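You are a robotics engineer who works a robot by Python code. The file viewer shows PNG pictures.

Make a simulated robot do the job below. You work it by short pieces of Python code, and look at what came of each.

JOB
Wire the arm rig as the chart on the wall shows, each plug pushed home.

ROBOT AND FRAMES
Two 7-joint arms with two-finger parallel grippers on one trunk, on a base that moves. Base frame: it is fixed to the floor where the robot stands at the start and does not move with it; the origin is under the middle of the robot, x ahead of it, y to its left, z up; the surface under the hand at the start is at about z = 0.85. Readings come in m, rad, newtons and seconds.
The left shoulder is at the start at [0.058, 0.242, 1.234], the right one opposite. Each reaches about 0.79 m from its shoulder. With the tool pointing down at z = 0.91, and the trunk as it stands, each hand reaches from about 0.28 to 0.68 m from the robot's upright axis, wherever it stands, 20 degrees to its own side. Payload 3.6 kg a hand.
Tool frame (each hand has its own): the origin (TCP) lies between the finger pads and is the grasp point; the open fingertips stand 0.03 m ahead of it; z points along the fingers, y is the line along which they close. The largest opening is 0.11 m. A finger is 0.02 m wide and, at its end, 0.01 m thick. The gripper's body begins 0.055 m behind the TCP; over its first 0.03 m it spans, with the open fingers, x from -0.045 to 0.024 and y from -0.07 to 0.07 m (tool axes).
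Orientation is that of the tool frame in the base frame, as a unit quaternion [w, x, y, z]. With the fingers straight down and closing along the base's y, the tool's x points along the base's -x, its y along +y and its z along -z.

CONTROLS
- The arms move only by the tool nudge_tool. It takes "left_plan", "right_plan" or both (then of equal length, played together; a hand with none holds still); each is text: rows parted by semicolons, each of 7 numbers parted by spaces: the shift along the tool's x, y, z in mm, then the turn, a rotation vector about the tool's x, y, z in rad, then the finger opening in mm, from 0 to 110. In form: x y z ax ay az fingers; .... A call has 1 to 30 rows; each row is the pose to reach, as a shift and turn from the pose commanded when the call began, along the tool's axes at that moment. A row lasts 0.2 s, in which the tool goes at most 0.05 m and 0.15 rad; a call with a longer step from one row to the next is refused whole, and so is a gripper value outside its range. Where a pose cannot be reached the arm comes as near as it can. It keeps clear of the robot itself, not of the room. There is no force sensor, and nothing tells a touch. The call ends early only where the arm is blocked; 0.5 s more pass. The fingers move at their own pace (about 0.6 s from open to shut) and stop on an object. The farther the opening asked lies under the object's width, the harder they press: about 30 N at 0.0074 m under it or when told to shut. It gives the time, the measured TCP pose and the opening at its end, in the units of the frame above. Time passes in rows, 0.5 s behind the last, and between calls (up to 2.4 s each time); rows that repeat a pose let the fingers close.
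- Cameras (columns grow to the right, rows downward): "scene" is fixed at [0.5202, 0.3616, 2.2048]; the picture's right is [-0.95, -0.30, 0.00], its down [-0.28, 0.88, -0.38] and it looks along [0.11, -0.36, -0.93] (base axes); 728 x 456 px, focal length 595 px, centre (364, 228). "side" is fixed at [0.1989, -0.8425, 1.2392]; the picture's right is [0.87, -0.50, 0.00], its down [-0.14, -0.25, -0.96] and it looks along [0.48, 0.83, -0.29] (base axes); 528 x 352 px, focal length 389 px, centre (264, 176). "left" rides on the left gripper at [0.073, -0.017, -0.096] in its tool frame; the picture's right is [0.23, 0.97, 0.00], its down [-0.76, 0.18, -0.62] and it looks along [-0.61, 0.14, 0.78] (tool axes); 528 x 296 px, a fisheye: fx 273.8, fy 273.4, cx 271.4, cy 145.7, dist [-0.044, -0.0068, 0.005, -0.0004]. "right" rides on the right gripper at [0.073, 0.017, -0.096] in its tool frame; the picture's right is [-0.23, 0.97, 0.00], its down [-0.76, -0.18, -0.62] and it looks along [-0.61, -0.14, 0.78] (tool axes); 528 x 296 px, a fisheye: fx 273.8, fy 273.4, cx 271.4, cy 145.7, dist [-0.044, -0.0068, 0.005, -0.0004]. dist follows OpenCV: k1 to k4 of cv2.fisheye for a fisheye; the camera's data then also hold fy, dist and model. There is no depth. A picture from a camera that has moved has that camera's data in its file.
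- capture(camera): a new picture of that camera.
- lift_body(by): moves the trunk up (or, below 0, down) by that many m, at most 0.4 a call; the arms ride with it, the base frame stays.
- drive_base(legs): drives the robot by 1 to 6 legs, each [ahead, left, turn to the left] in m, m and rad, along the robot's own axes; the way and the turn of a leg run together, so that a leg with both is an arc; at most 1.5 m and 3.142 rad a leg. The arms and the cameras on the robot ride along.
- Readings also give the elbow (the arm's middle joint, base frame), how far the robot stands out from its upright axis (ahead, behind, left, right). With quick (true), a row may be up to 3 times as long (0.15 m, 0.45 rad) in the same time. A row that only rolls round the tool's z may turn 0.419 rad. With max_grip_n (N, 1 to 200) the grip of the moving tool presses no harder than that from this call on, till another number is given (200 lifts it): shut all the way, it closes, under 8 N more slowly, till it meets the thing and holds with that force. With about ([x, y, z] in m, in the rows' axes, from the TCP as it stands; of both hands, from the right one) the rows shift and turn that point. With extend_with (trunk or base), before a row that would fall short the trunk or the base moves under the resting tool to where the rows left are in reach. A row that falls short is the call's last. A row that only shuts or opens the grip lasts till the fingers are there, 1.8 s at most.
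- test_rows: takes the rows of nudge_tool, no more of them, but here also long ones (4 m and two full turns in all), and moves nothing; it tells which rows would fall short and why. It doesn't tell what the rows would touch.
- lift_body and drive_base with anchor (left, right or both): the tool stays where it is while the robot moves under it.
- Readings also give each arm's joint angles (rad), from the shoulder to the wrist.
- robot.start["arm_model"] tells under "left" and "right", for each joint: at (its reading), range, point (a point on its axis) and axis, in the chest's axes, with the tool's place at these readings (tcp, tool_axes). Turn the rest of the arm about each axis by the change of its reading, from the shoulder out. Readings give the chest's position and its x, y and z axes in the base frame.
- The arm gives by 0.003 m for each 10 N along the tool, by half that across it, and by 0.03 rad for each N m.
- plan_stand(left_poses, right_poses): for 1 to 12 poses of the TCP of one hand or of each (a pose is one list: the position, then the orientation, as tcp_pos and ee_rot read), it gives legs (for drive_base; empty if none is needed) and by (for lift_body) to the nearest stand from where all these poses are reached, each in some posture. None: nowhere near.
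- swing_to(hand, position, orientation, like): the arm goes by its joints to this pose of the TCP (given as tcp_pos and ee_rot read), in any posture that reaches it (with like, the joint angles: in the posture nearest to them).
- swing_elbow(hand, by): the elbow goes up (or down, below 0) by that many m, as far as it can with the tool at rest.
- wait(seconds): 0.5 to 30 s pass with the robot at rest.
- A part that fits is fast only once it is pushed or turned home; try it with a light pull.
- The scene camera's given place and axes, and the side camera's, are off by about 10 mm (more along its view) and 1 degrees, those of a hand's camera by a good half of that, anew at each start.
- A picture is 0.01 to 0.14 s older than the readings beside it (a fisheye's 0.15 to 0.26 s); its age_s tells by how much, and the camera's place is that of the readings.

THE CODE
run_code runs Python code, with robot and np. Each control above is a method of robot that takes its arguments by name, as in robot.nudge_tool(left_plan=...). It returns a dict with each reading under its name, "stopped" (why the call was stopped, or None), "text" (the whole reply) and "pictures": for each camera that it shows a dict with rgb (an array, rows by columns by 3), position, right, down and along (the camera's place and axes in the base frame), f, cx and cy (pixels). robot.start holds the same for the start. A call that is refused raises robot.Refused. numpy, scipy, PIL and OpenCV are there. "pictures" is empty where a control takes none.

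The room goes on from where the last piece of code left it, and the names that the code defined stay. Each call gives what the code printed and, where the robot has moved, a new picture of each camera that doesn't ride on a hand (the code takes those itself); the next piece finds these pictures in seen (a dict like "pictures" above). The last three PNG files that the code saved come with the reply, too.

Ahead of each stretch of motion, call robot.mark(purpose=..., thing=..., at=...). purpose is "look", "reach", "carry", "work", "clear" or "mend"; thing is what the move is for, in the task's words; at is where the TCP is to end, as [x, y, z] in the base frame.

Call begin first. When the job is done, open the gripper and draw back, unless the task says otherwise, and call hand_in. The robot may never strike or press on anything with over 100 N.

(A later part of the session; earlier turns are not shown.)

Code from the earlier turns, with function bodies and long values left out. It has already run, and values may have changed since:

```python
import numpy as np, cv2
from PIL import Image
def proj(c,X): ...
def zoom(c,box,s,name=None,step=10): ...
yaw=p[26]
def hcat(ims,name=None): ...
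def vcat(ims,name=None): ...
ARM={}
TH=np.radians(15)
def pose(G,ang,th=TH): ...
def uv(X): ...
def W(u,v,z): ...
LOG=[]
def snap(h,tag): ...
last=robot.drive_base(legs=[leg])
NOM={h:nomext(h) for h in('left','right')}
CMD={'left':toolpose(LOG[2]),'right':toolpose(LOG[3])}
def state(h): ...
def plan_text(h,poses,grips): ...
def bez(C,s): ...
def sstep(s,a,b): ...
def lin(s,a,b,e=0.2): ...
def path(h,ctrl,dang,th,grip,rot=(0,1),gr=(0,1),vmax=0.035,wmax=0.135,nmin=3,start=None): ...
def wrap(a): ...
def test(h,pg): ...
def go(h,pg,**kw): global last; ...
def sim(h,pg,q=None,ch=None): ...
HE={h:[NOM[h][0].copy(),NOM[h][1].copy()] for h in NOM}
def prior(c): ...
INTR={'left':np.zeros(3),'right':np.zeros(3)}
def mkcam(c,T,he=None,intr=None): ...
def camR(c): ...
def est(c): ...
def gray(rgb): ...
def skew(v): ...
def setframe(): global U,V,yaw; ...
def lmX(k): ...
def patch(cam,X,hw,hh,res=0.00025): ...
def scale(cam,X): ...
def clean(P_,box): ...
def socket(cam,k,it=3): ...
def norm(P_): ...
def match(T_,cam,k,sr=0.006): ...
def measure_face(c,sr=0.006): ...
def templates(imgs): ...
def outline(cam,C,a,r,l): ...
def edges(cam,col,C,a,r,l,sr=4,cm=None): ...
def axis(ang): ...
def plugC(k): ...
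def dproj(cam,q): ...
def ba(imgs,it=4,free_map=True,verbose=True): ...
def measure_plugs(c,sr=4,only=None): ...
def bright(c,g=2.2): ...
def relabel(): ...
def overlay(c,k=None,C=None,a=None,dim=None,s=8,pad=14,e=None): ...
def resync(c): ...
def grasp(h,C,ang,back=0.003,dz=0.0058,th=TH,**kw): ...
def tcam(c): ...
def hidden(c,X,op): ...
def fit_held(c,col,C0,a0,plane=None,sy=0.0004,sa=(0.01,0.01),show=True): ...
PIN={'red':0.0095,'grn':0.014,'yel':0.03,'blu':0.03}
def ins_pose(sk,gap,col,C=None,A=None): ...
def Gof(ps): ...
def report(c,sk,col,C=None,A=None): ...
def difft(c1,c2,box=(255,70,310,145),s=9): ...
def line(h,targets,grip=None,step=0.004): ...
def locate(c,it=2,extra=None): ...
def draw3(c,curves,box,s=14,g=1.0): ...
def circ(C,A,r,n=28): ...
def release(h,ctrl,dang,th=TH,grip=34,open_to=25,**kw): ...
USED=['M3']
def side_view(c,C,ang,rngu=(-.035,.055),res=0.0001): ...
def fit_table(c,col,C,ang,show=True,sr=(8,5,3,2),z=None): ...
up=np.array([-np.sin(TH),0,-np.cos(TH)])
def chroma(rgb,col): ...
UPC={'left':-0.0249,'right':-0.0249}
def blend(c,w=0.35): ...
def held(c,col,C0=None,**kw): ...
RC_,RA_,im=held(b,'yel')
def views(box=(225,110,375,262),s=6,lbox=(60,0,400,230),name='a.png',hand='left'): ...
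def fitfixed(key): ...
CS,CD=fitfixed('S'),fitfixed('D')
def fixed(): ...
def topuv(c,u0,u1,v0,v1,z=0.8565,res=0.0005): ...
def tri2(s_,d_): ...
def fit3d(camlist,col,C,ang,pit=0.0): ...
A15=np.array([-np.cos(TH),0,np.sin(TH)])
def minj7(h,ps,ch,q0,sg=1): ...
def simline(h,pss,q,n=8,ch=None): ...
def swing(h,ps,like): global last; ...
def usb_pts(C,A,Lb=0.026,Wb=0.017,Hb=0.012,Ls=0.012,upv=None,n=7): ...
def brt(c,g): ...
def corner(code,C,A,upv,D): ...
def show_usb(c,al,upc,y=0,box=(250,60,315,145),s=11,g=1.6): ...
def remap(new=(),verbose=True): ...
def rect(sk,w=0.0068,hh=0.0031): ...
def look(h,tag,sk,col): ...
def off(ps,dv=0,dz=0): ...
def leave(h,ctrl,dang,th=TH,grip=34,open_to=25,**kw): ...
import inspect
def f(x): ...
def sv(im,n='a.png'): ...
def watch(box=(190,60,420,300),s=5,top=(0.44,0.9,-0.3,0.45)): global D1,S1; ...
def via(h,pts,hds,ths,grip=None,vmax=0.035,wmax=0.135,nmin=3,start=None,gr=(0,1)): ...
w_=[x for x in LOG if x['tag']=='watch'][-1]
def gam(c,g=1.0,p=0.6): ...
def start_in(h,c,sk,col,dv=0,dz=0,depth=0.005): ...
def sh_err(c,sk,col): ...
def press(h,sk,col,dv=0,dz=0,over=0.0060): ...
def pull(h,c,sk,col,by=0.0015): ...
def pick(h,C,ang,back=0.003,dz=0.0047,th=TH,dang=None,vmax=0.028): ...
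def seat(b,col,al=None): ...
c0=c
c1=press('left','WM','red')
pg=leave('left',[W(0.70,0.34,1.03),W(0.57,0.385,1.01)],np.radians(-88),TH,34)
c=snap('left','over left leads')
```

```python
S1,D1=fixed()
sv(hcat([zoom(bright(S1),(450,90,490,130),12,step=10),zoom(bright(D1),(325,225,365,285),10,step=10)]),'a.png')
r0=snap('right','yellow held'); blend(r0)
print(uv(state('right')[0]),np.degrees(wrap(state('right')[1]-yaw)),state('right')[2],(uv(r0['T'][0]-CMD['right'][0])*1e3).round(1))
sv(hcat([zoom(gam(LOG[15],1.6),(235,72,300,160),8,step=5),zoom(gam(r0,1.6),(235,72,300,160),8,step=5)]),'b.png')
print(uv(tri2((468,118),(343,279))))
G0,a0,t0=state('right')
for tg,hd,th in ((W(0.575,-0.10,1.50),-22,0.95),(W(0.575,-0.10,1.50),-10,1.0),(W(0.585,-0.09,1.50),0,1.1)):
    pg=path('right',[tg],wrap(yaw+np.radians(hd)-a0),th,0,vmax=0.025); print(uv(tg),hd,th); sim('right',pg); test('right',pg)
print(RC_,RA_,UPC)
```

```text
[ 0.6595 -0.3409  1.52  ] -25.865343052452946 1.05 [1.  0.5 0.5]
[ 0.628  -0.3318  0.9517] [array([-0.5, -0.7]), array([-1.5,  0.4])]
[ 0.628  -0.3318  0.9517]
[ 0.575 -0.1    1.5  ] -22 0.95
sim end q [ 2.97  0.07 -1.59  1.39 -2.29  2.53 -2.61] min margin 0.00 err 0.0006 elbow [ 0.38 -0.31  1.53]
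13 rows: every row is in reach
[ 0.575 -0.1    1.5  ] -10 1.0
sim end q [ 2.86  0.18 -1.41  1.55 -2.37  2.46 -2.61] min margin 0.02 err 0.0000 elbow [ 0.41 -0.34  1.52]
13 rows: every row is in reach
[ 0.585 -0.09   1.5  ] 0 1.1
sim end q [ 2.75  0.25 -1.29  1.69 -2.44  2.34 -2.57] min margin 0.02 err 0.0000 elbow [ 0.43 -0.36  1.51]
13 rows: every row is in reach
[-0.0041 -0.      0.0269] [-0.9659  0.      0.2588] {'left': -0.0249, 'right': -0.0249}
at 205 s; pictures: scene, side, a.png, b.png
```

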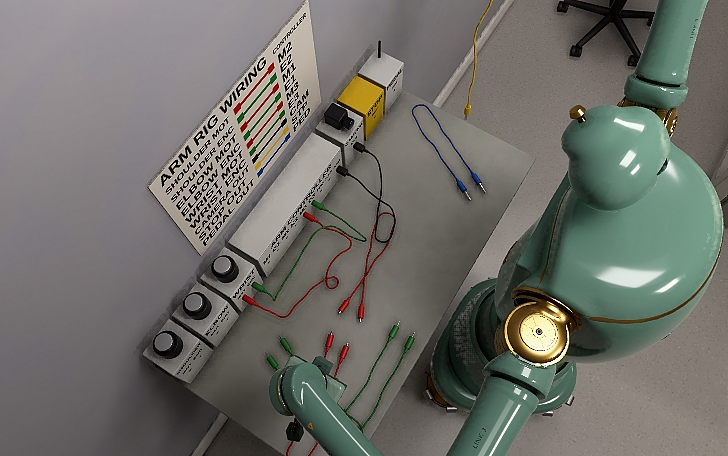

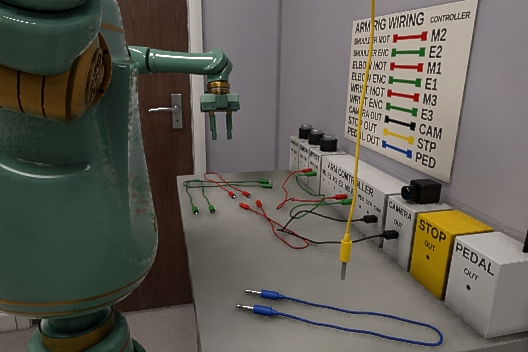

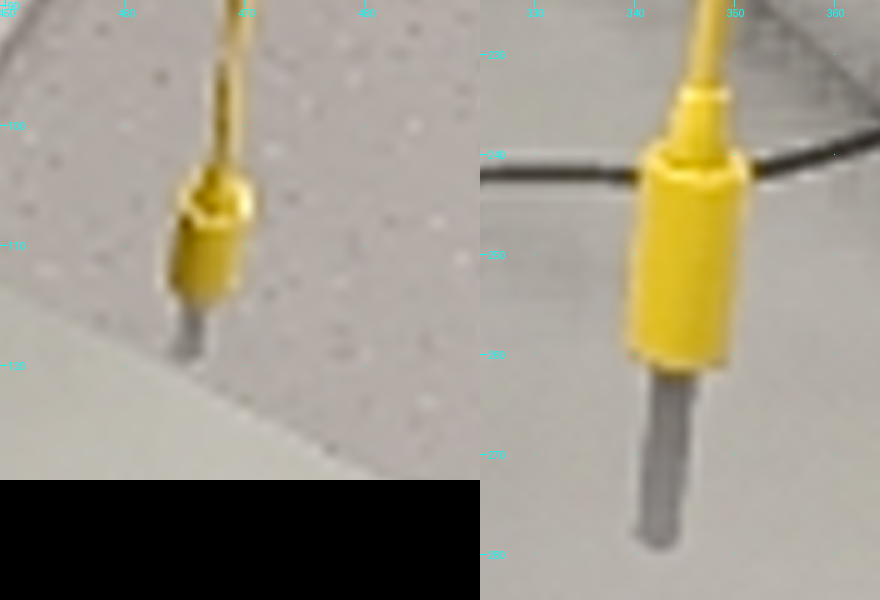

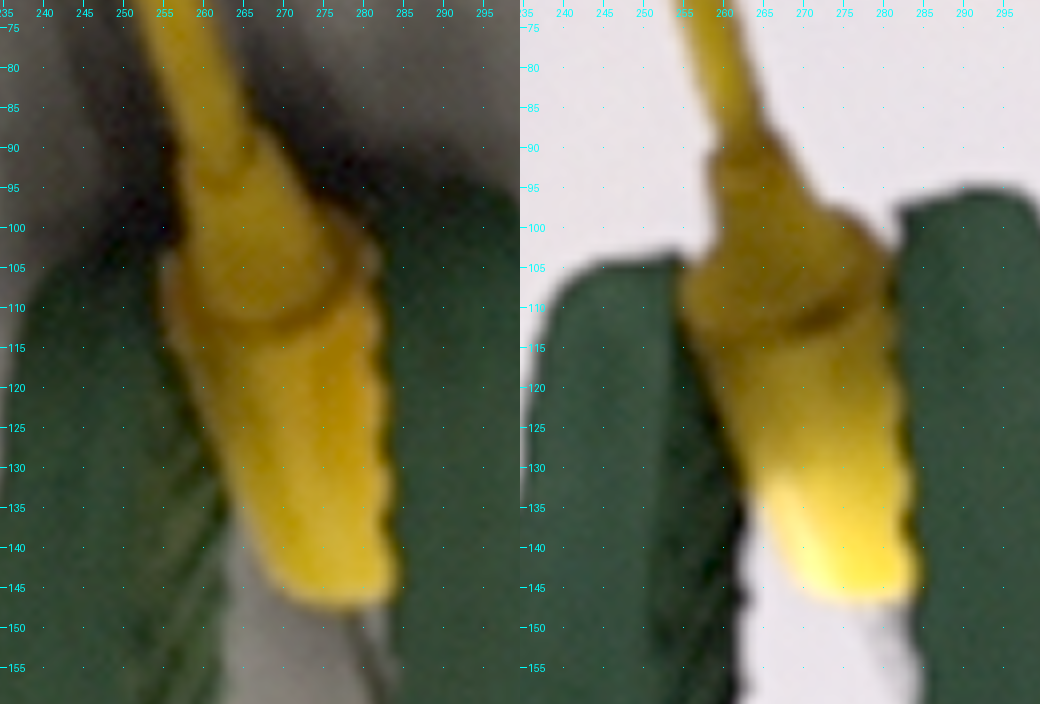

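```python
HA=A15; HC=A15*0.0113+up*UPC['right']
G0,a0,t0=state('right')
for tg,hd,th in ((W(0.57,0.0,1.44),-10,0.95),(W(0.57,0.04,1.44),0,0.95),(W(0.57,0.04,1.44),-20,0.95)):
    pg=path('right',[tg],wrap(yaw+np.radians(hd)-a0),th,0,vmax=0.025); print(uv(tg),hd,th); sim('right',pg); test('right',pg)
q=np.array(last['right_joint angles'])
seq=[pose(W(0.7,-0.2,1.2),yaw-0.3,0.5),ins_pose('STOP',0.037,'yel'),ins_pose('STOP',-0.006,'yel'),pose(W(0.7,-0.3,1.0),yaw-0.3,TH),ins_pose('PEDAL',0.037,'blu'),ins_pose('PEDAL',-0.006,'blu')]
simline('right',seq,q)
test('right',(seq,[0]*len(seq)))
print(uv(tri2((379.5,55),(526,235))), ARM['right']['rng'])
```

```text
[0.57 0.   1.44] -10 0.95
sim end q [ 2.78 -0.1  -1.38  1.43 -2.39  2.45 -2.42] min margin 0.02 err 0.0000 elbow [ 0.43 -0.25  1.51]
17 rows: every row is in reach
[0.57 0.04 1.44] 0 0.95
sim end q [ 2.7  -0.15 -1.28  1.4  -2.43  2.36 -2.45] min margin 0.02 err 0.0000 elbow [ 0.44 -0.24  1.49]
18 rows: every row is in reach
[0.57 0.04 1.44] -20 0.95
sim end q [ 2.88 -0.34 -1.51  1.09 -2.37  2.53 -2.5 ] min margin 0.02 err 0.0000 elbow [ 0.39 -0.18  1.5 ]
18 rows: every row is in reach
[ 0.7 -0.2  1.2] [ 2.12  0.55 -1.53  1.99 -2.37  2.16 -2.2 ] e 0.0000 el [ 0.54 -0.45  1.35]
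[ 0.79 -0.24  0.91] [ 1.55  0.59 -1.74  1.6  -2.34  1.43 -2.44] e 0.0000 el [ 0.56 -0.46  1.19]
[ 0.83 -0.24  0.91] [ 1.56  0.5  -1.75  1.38 -2.24  1.37 -2.56] e 0.0000 el [ 0.58 -0.44  1.19]
[ 0.7 -0.3  1. ] [ 1.79  0.89 -1.77  2.07 -2.35  1.7  -2.14] e 0.0000 el [ 0.51 -0.54  1.25]
[ 0.79 -0.33  0.91] [ 1.6   0.81 -1.82  1.63 -2.23  1.3  -2.58] e 0.0000 el [ 0.52 -0.52  1.21]
[ 0.83 -0.33  0.91] [ 1.7   0.68 -1.97  1.41 -2.01  1.17 -2.65] e 0.0000 el [ 0.55 -0.49  1.22]
6 rows: every row is in reach
[ 0.8973 -0.3527  0.9973] [array([-0.6, -1.8]), array([-3.4,  1.3])]
[ 0.8973 -0.3527  0.9973] [[-1.1519  2.9671]
 [-0.4014  2.5656]
 [-2.5656  2.5656]
 [ 0.0349  2.5133]
 [-2.8623  2.8623]
 [-2.8623  2.8623]
 [-3.002   3.002 ]]
at 205 s; pictures: scene, side
```

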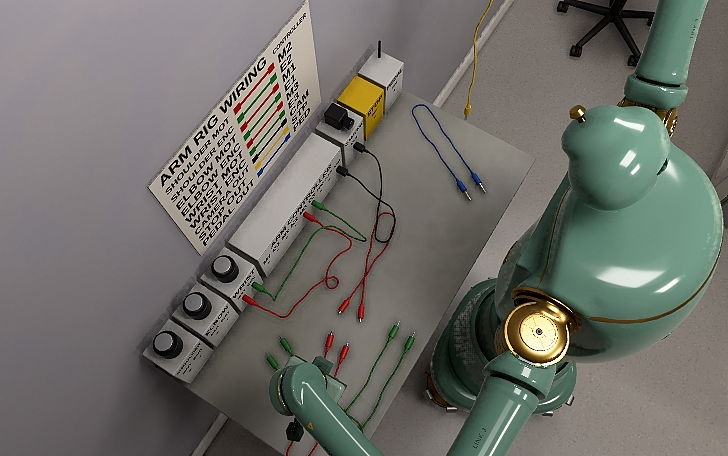

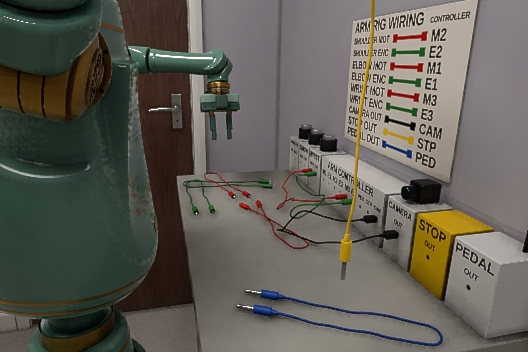

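```python
G0,a0,t0=state('right'); G1=W(0.572,0.055,1.44); N=20; dh=wrap(yaw-a0)
ps_=[]
for i in range(1,N+1):
    k=lin(i/N,0,1,7.5/N); ps_.append(pose(G0+(G1-G0)*k,a0+dh*k,t0+(0.95-t0)*k))
pg=(ps_,[0]*N); sim('right',pg); test('right',pg)
robot.mark(purpose='carry',thing='yellow lead plug to STOP OUT, its loose end laid on the table',at=[float(x) for x in ins_pose('STOP',0.037,'yel')[0]])
go('right',pg); watch(box=(180,130,420,320),s=5,top=(0.44,0.9,-0.4,0.35))
```

```text
sim end q [ 2.71 -0.2  -1.29  1.33 -2.42  2.34 -2.46] min margin 0.02 err 0.0000 elbow [ 0.44 -0.22  1.49]
20 rows: every row is in reach
t 209.9 stopped None err uvz mm [-0.7 -0.1  0.5] grip 0.0126 q [2.791, -0.18, -1.386, 1.332, -2.217, 2.185, -2.375]
at 210 s; pictures: scene, side, b.png, a.png
```

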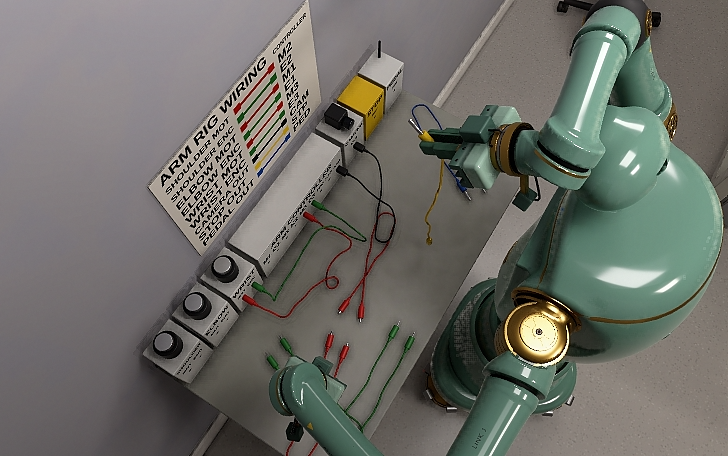

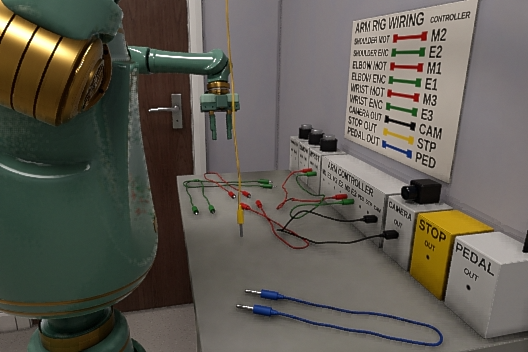

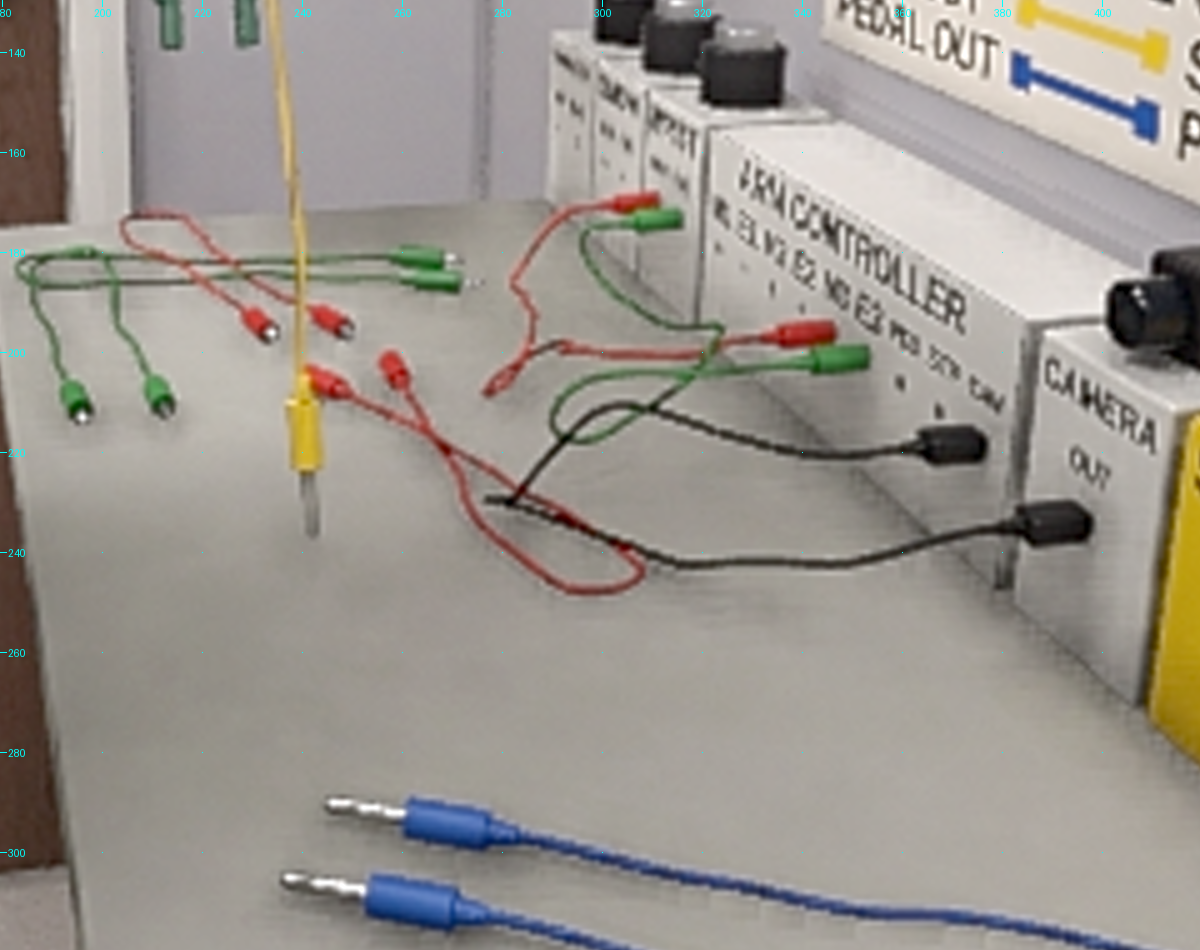

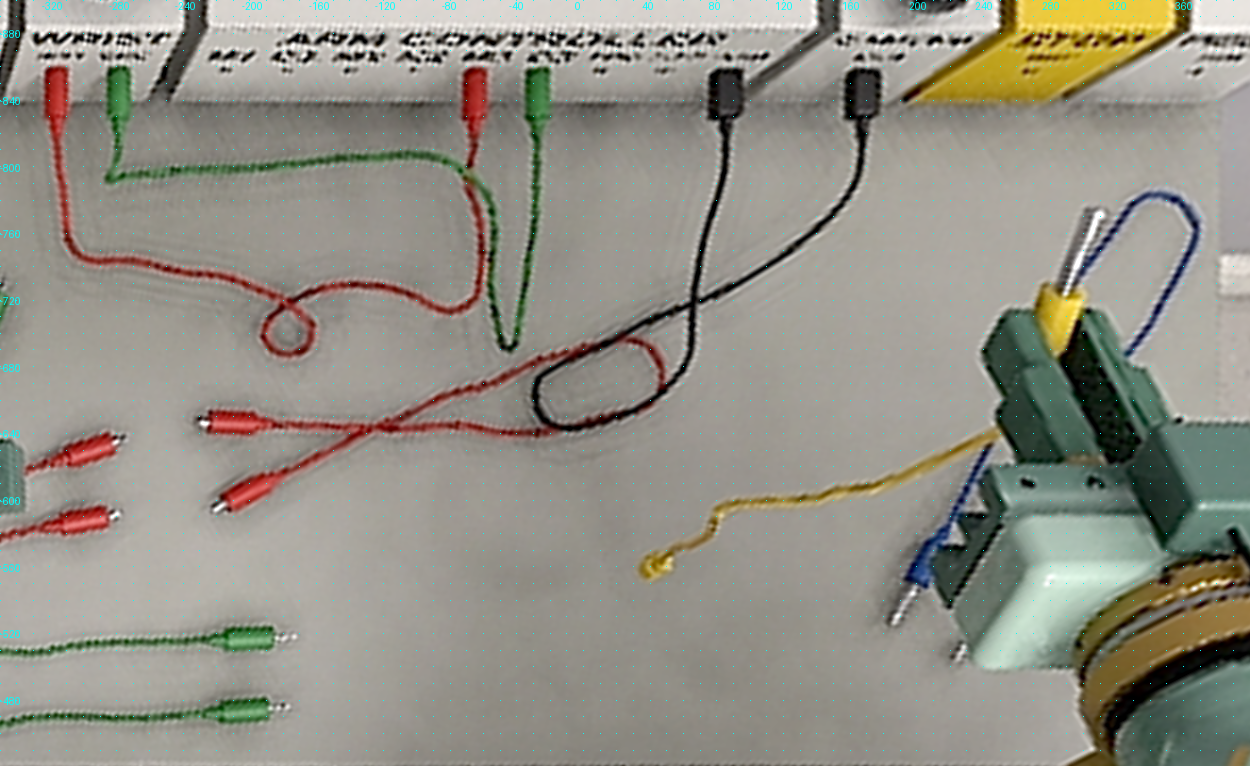

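```python
ims=[]
for i in range(10):
    s_=dict(CS,rgb=robot.capture(camera='scene')['pictures']['scene']['rgb']); ims.append(zoom(bright(s_),(395,215,455,300),2,step=20))
sv(hcat(ims),'a.png')
print(proj(CS,W(0.535,0.055,0.91)[None]))
```

```text
[[420.29   268.2313]]
at 214 s; pictures: a.png
```

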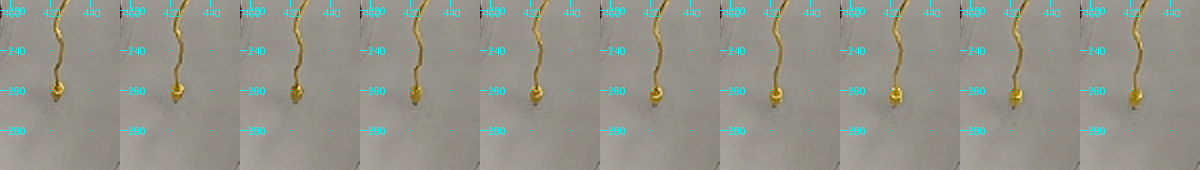

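```python
G0,a0,t0=state('right')
ps=ins_pose('STOP',PIN['yel']+0.007,'yel'); G1=Gof(ps); print(uv(G1))
pts=[W(0.576,0.04,1.40),W(0.60,-0.035,1.32),W(0.655,-0.115,1.22),W(0.73,-0.19,1.11),W(0.762,-0.232,1.0),G1]
pg=via('right',pts,np.radians([0,-10,-15,-15,-5,0])+wrap(yaw-a0),[0.92,0.8,0.62,0.45,0.3,TH],vmax=0.033)
print(len(pg[0])); sim('right',pg); test('right',pg)
go('right',pg)
c=look('right','pre STOP','STOP','yel')
sv(hcat([zoom(gam(r0,1.6),(235,80,310,190),7,step=5),zoom(gam(c,2.0),(235,80,310,190),7,step=5)]),'c.png')
watch(box=(180,130,500,340),s=4,top=(0.44,0.9,-0.4,0.35))
```

```text
[ 0.7852 -0.2371  0.9086]
23
sim end q [ 1.54  0.59 -1.73  1.6  -2.35  1.43 -2.45] min margin 0.21 err 0.0000 elbow [ 0.56 -0.46  1.19]
23 rows: every row is in reach
t 219.6 stopped None err uvz mm [-1.  -0.5 -0. ] grip 0.0126 q [1.557, 0.599, -1.752, 1.613, -2.334, 1.424, -2.438]
located on ['lCAM', 'lCAMERA', 'PEDAL'] max res 0.09 shift [-0.2 -0.7  2.7]
shoulder-socket uvz mm [-37.89  -0.29   3.08] tip [-7.89 -0.31  3.07] axis [ 1.    -0.001 -0.   ] | vs cmd [-0.9 -0.2  3.1]
at 220 s; pictures: scene, side, c.png, b.png, a.png
```

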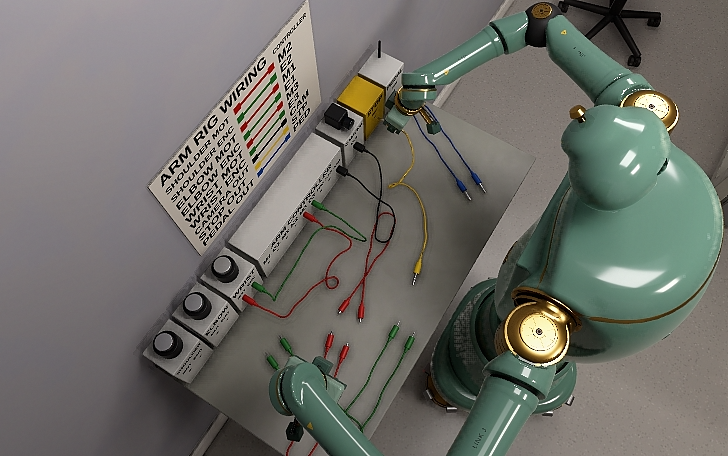

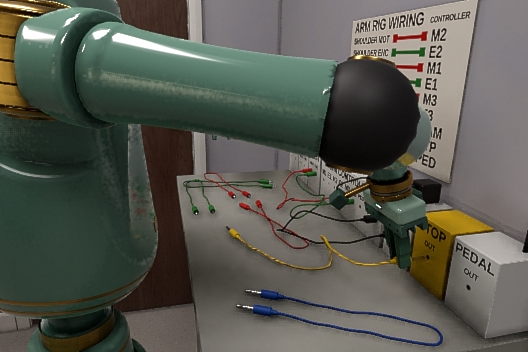

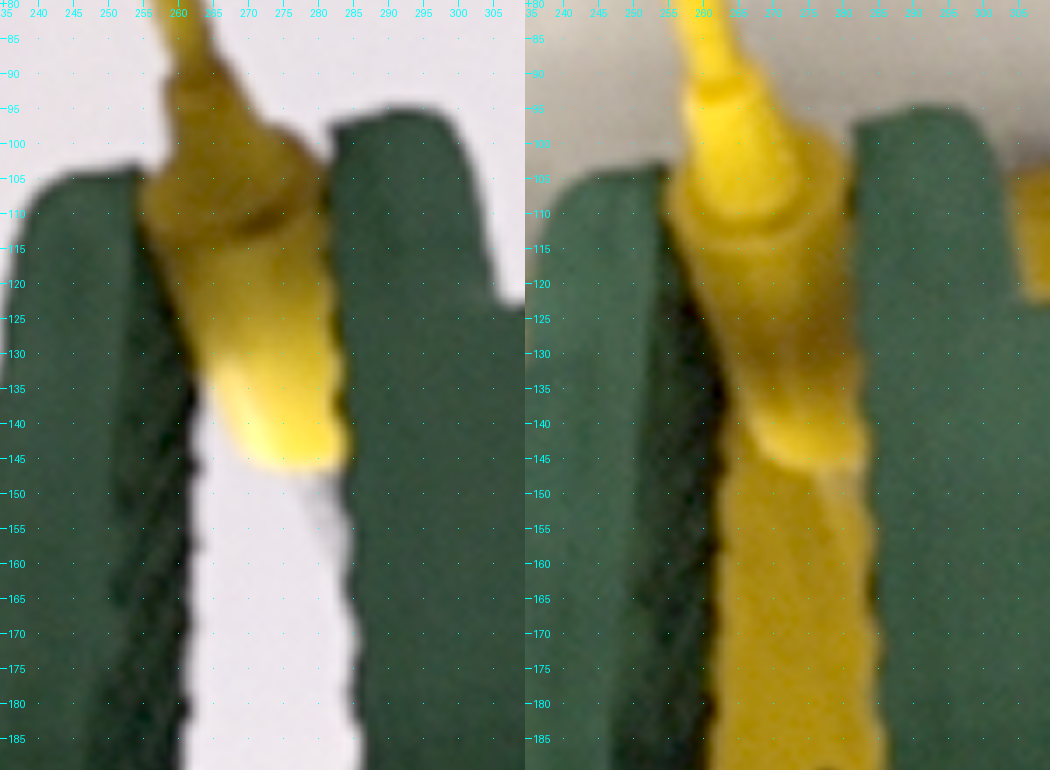

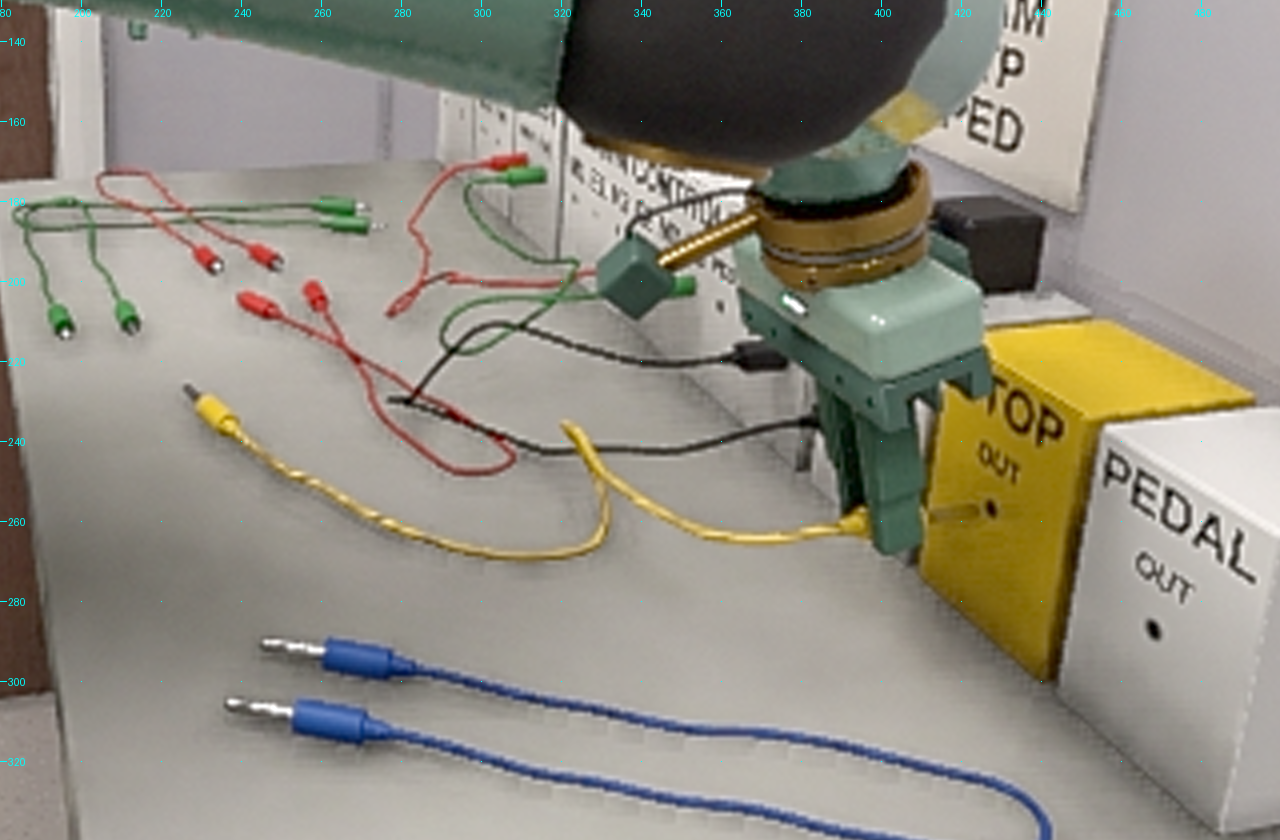

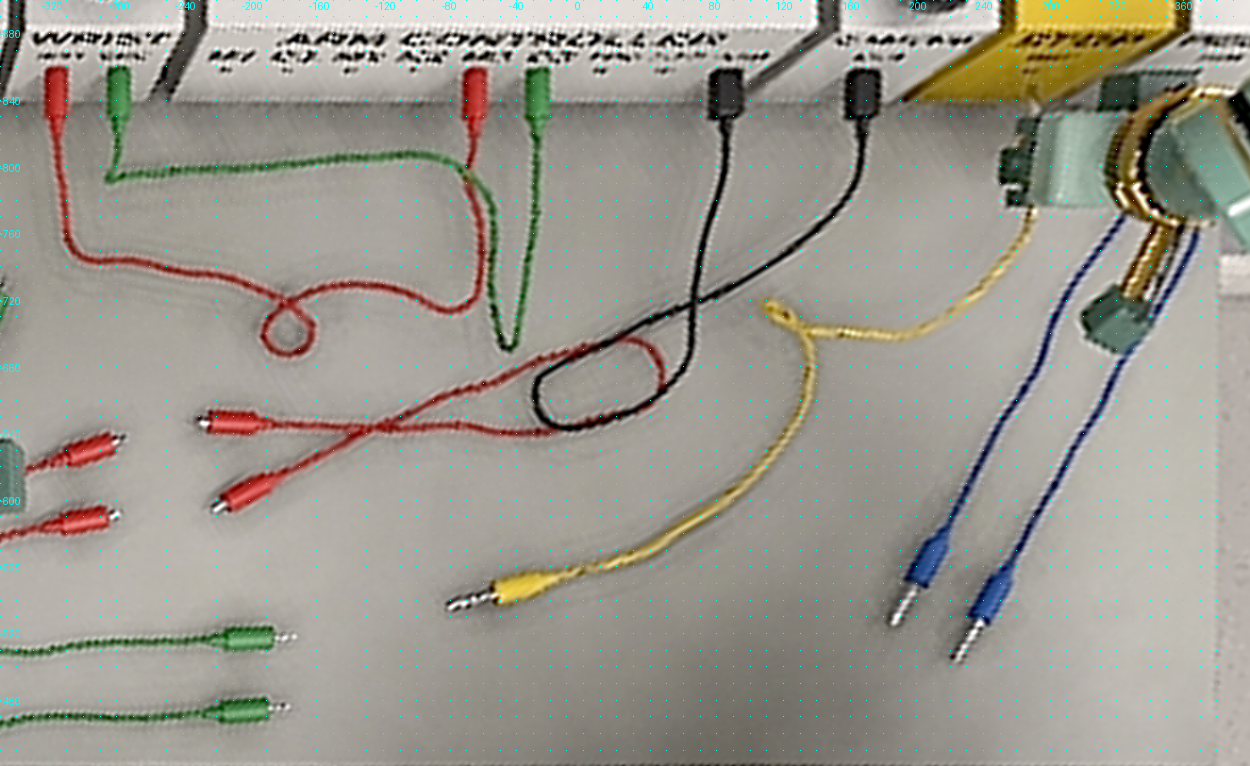

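```python
def avg(cam,n=12):
    base={'scene':CS,'side':CD}[cam]
    return dict(base,rgb=np.mean([robot.capture(camera=cam)['pictures'][cam]['rgb'] for _ in range(n)],0))
Dm=avg('side',16); Sm=avg('scene',16)
def u8(c,g=1.0): return dict(c,rgb=np.clip(c['rgb']*g,0,255).astype(np.uint8))
def chan(c,i,g=1.0,o=0): return dict(c,rgb=np.clip((np.repeat(c['rgb'][:,:,i:i+1],3,2)-o)*g,0,255).astype(np.uint8))
sv(vcat([zoom(u8(Dm,1.5),(380,245,440,272),22,step=5),zoom(chan(Dm,2,4.0),(380,245,440,272),22,step=5)]),'a.png')
sv(Image.fromarray(gam(c,1.5,0.8)['rgb']).resize((1056,592),Image.BICUBIC),'b.png')
pp,Rr=c['T']
for nm,X in (('socket',lmX('STOP')),('tip',pp+Rr@(HC+HA*(0.0133+0.03))),('shoulder',pp+Rr@(HC+HA*0.0133)),('rear',pp+Rr@(HC-HA*0.0133)),('boot',pp+Rr@(HC-HA*0.0223))): print(nm,proj(CD,X[None]).round(2),proj(CS,X[None]).round(2))
print(HE, c['rlm'])
```

```text
socket [[427.92 256.86]] [[374.11 116.41]]
tip [[424.34 255.84]] [[376.81 117.02]]
shoulder [[409.15 257.7 ]] [[386.87 122.3 ]]
rear [[395.39 259.39]] [[395.87 127.01]]
boot [[390.67 259.97]] [[398.94 128.61]]
{'left': [array([ 0.0759, -0.0209, -0.1038]), array([[ 0.2352,  0.9719,  0.004 ],
       [-0.7526,  0.1847, -0.6321],
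       [-0.6151,  0.1457,  0.7749]])], 'right': [array([ 0.0795,  0.0179, -0.0987]), array([[-0.2247,  0.9744, -0.    ],
       [-0.7576, -0.1747, -0.6289],
       [-0.6128, -0.1413,  0.7775]])]} {'lCAM': array([-0.0511, -0.0701]), 'lCAMERA': array([0.0938, 0.0857]), 'PEDAL': array([-0.0867,  0.066 ])}
at 220 s; pictures: a.png, b.png
```

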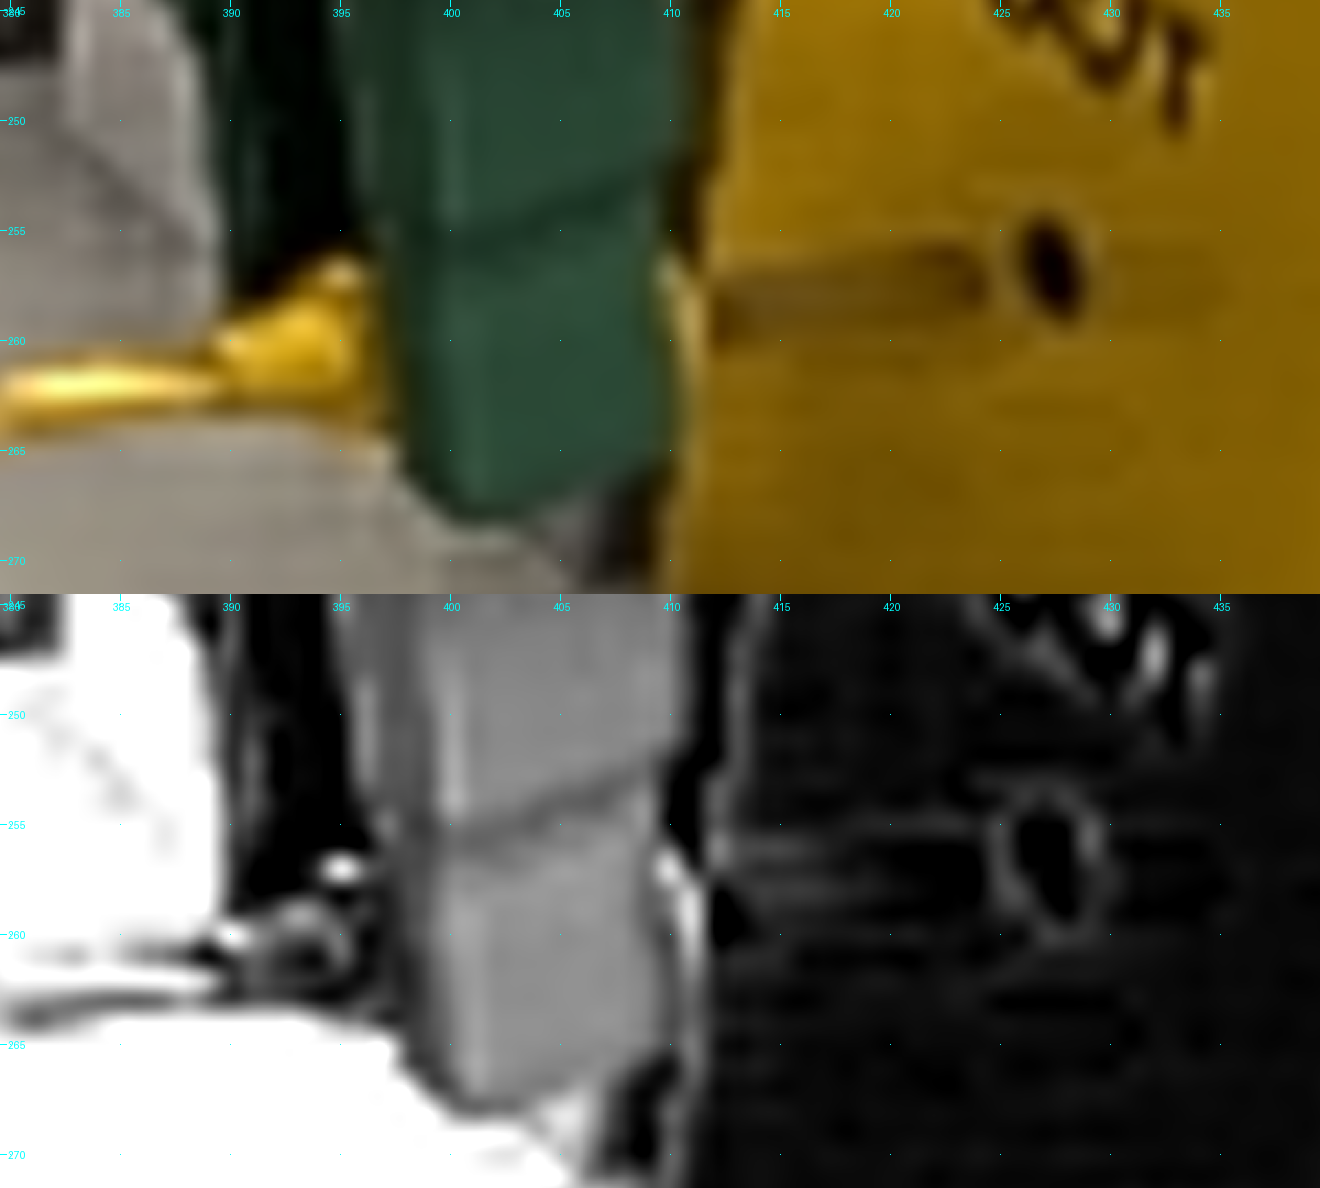

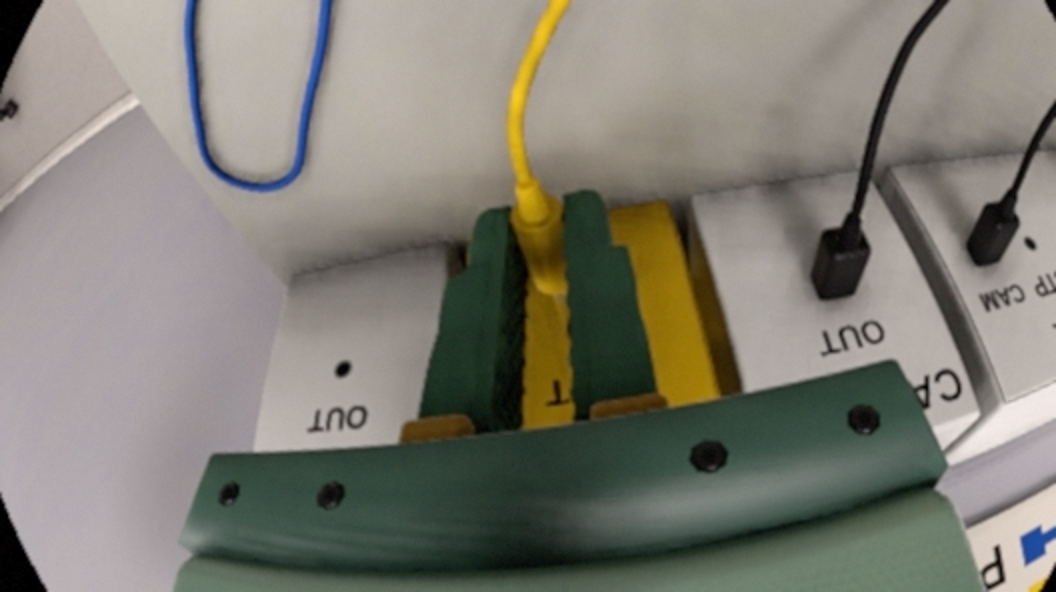

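```python
def blob(img,x,y,r):
    g_=img[:,:,1].astype(float); 
    for _ in range(6):
        yy,xx=np.mgrid[int(y-r-4):int(y+r+5),int(x-r-4):int(x+r+5)]; p_=g_[yy,xx]; d=np.hypot(xx-x,yy-y)
        ring=(d>r+1)&(d<r+3.5); A_=np.c_[np.ones(ring.sum()),xx[ring]-x,yy[ring]-y]; co=np.linalg.lstsq(A_,p_[ring],rcond=None)[0]
        bg=co[0]+co[1]*(xx-x)+co[2]*(yy-y); w=np.clip((1-p_/bg)/0.45,0,1)*(d<r+1.5); w[d<r-2.5]=1
        x,y=(w*xx).sum()/w.sum(),(w*yy).sum()/w.sum()
    return x,y,np.sqrt(w.sum()/np.pi)
Lp=np.mean([x['rgb'] for x in LOG if x['hand']=='left' and x['tag'].split()[0] in('pre','in','home','pull')],0)
Rp=np.mean([robot.capture(camera='right')['pictures']['right']['rgb'] for _ in range(12)],0)
sl=[blob(Lp,*p) for p in ((124,186,8),(203,203.7,8.5),(387.7,227,7),(436,229,5.5))]
sr=[blob(Rp,*p) for p in ((114.7,246.7,5.5),(165.3,247.3,7),(354.3,228,8.5),(431.7,209.5,8))]
print(np.round(sl,2),np.round(sr,2))
Lc=dict(LOG[7],rgb=np.clip(255*(Lp/255*2.2)**0.7,0,255).astype(np.uint8)); Rc=dict(c,rgb=np.clip(255*(Rp/255*1.6)**0.7,0,255).astype(np.uint8))
sv(vcat([zoom(Lc,(70,70,470,270),3.5,step=20),zoom(Rc,(70,80,490,280),3.5,step=20)]),'a.png')
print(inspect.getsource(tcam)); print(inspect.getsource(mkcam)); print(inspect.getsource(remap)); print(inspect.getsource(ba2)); print(INTR,NOM)
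```

```text
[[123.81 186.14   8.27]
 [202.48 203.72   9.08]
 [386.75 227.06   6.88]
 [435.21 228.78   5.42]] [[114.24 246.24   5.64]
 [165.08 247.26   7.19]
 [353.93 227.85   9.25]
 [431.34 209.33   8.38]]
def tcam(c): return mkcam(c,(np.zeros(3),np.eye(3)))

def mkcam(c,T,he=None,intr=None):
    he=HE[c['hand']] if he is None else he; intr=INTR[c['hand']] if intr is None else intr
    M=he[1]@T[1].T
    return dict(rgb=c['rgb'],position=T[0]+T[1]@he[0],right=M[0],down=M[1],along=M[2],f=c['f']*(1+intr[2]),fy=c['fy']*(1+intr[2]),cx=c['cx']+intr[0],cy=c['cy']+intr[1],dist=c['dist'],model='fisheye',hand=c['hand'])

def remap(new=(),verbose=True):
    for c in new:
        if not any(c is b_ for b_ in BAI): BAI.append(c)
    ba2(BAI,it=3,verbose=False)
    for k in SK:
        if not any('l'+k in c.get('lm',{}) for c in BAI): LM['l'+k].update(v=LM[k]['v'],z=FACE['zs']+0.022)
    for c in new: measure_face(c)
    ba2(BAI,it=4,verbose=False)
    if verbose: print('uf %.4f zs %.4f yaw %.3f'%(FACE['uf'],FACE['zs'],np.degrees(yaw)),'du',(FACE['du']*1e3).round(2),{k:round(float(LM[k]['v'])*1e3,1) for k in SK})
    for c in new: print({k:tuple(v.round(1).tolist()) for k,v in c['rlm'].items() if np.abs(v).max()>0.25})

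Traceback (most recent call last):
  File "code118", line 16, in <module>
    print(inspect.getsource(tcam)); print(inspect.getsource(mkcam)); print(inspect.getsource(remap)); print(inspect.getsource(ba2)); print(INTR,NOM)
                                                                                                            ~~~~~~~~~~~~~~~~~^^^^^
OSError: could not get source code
at 220 s; pictures: a.png
```

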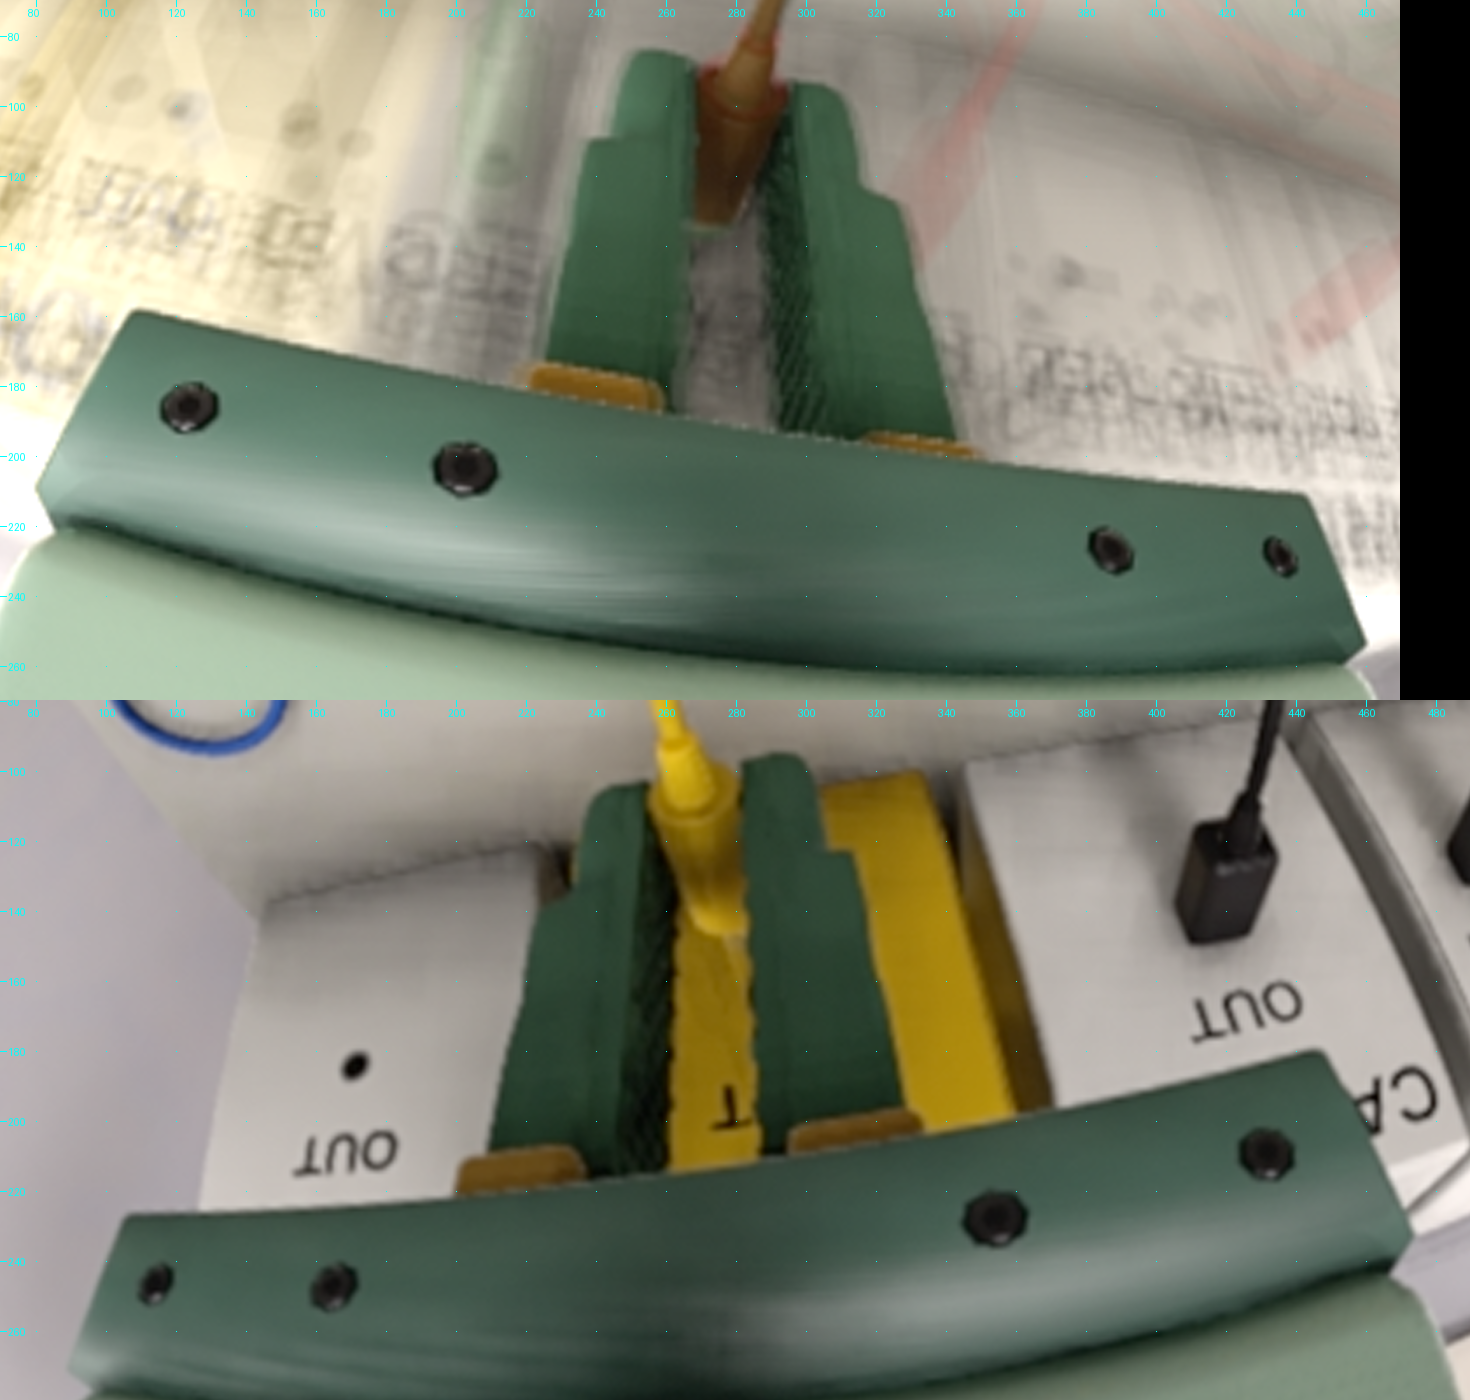

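```python
print(INTR,NOM)
Lw=w_; Rw=r0   # both against a bright wall, same opening
print(Lw['grip'],Rw['grip'])
sv(vcat([zoom(gam(Lw,2.0),(215,78,350,140),11,step=5),zoom(gam(Rw,1.5),(205,88,340,150),11,step=5)]),'a.png')
sv(vcat([hcat([zoom(gam(Lw,2.0),b_,12,step=5) for b_ in ((95,150,125,175),(212,165,242,190),(330,188,360,213),(428,200,458,225))]),hcat([zoom(gam(Rw,1.5),b_,12,step=5) for b_ in ((430,170,460,195),(312,188,342,213),(190,200,220,225),(92,217,122,242))])]),'b.png')
```

```text
{'left': array([ 0.4703, -0.0361, -0.0008]), 'right': array([-0.1856,  0.1867, -0.0002])} {'left': (array([ 0.073, -0.017, -0.096]), array([[ 0.2272,  0.9738,  0.0003],
       [-0.7621,  0.178 , -0.6225],
       [-0.6063,  0.1412,  0.7826]])), 'right': (array([ 0.073,  0.017, -0.096]), array([[-0.2272,  0.9738, -0.0003],
       [-0.7621, -0.178 , -0.6225],
       [-0.6063, -0.1412,  0.7826]]))}
0.0128 0.0126
at 220 s; pictures: a.png, b.png
```

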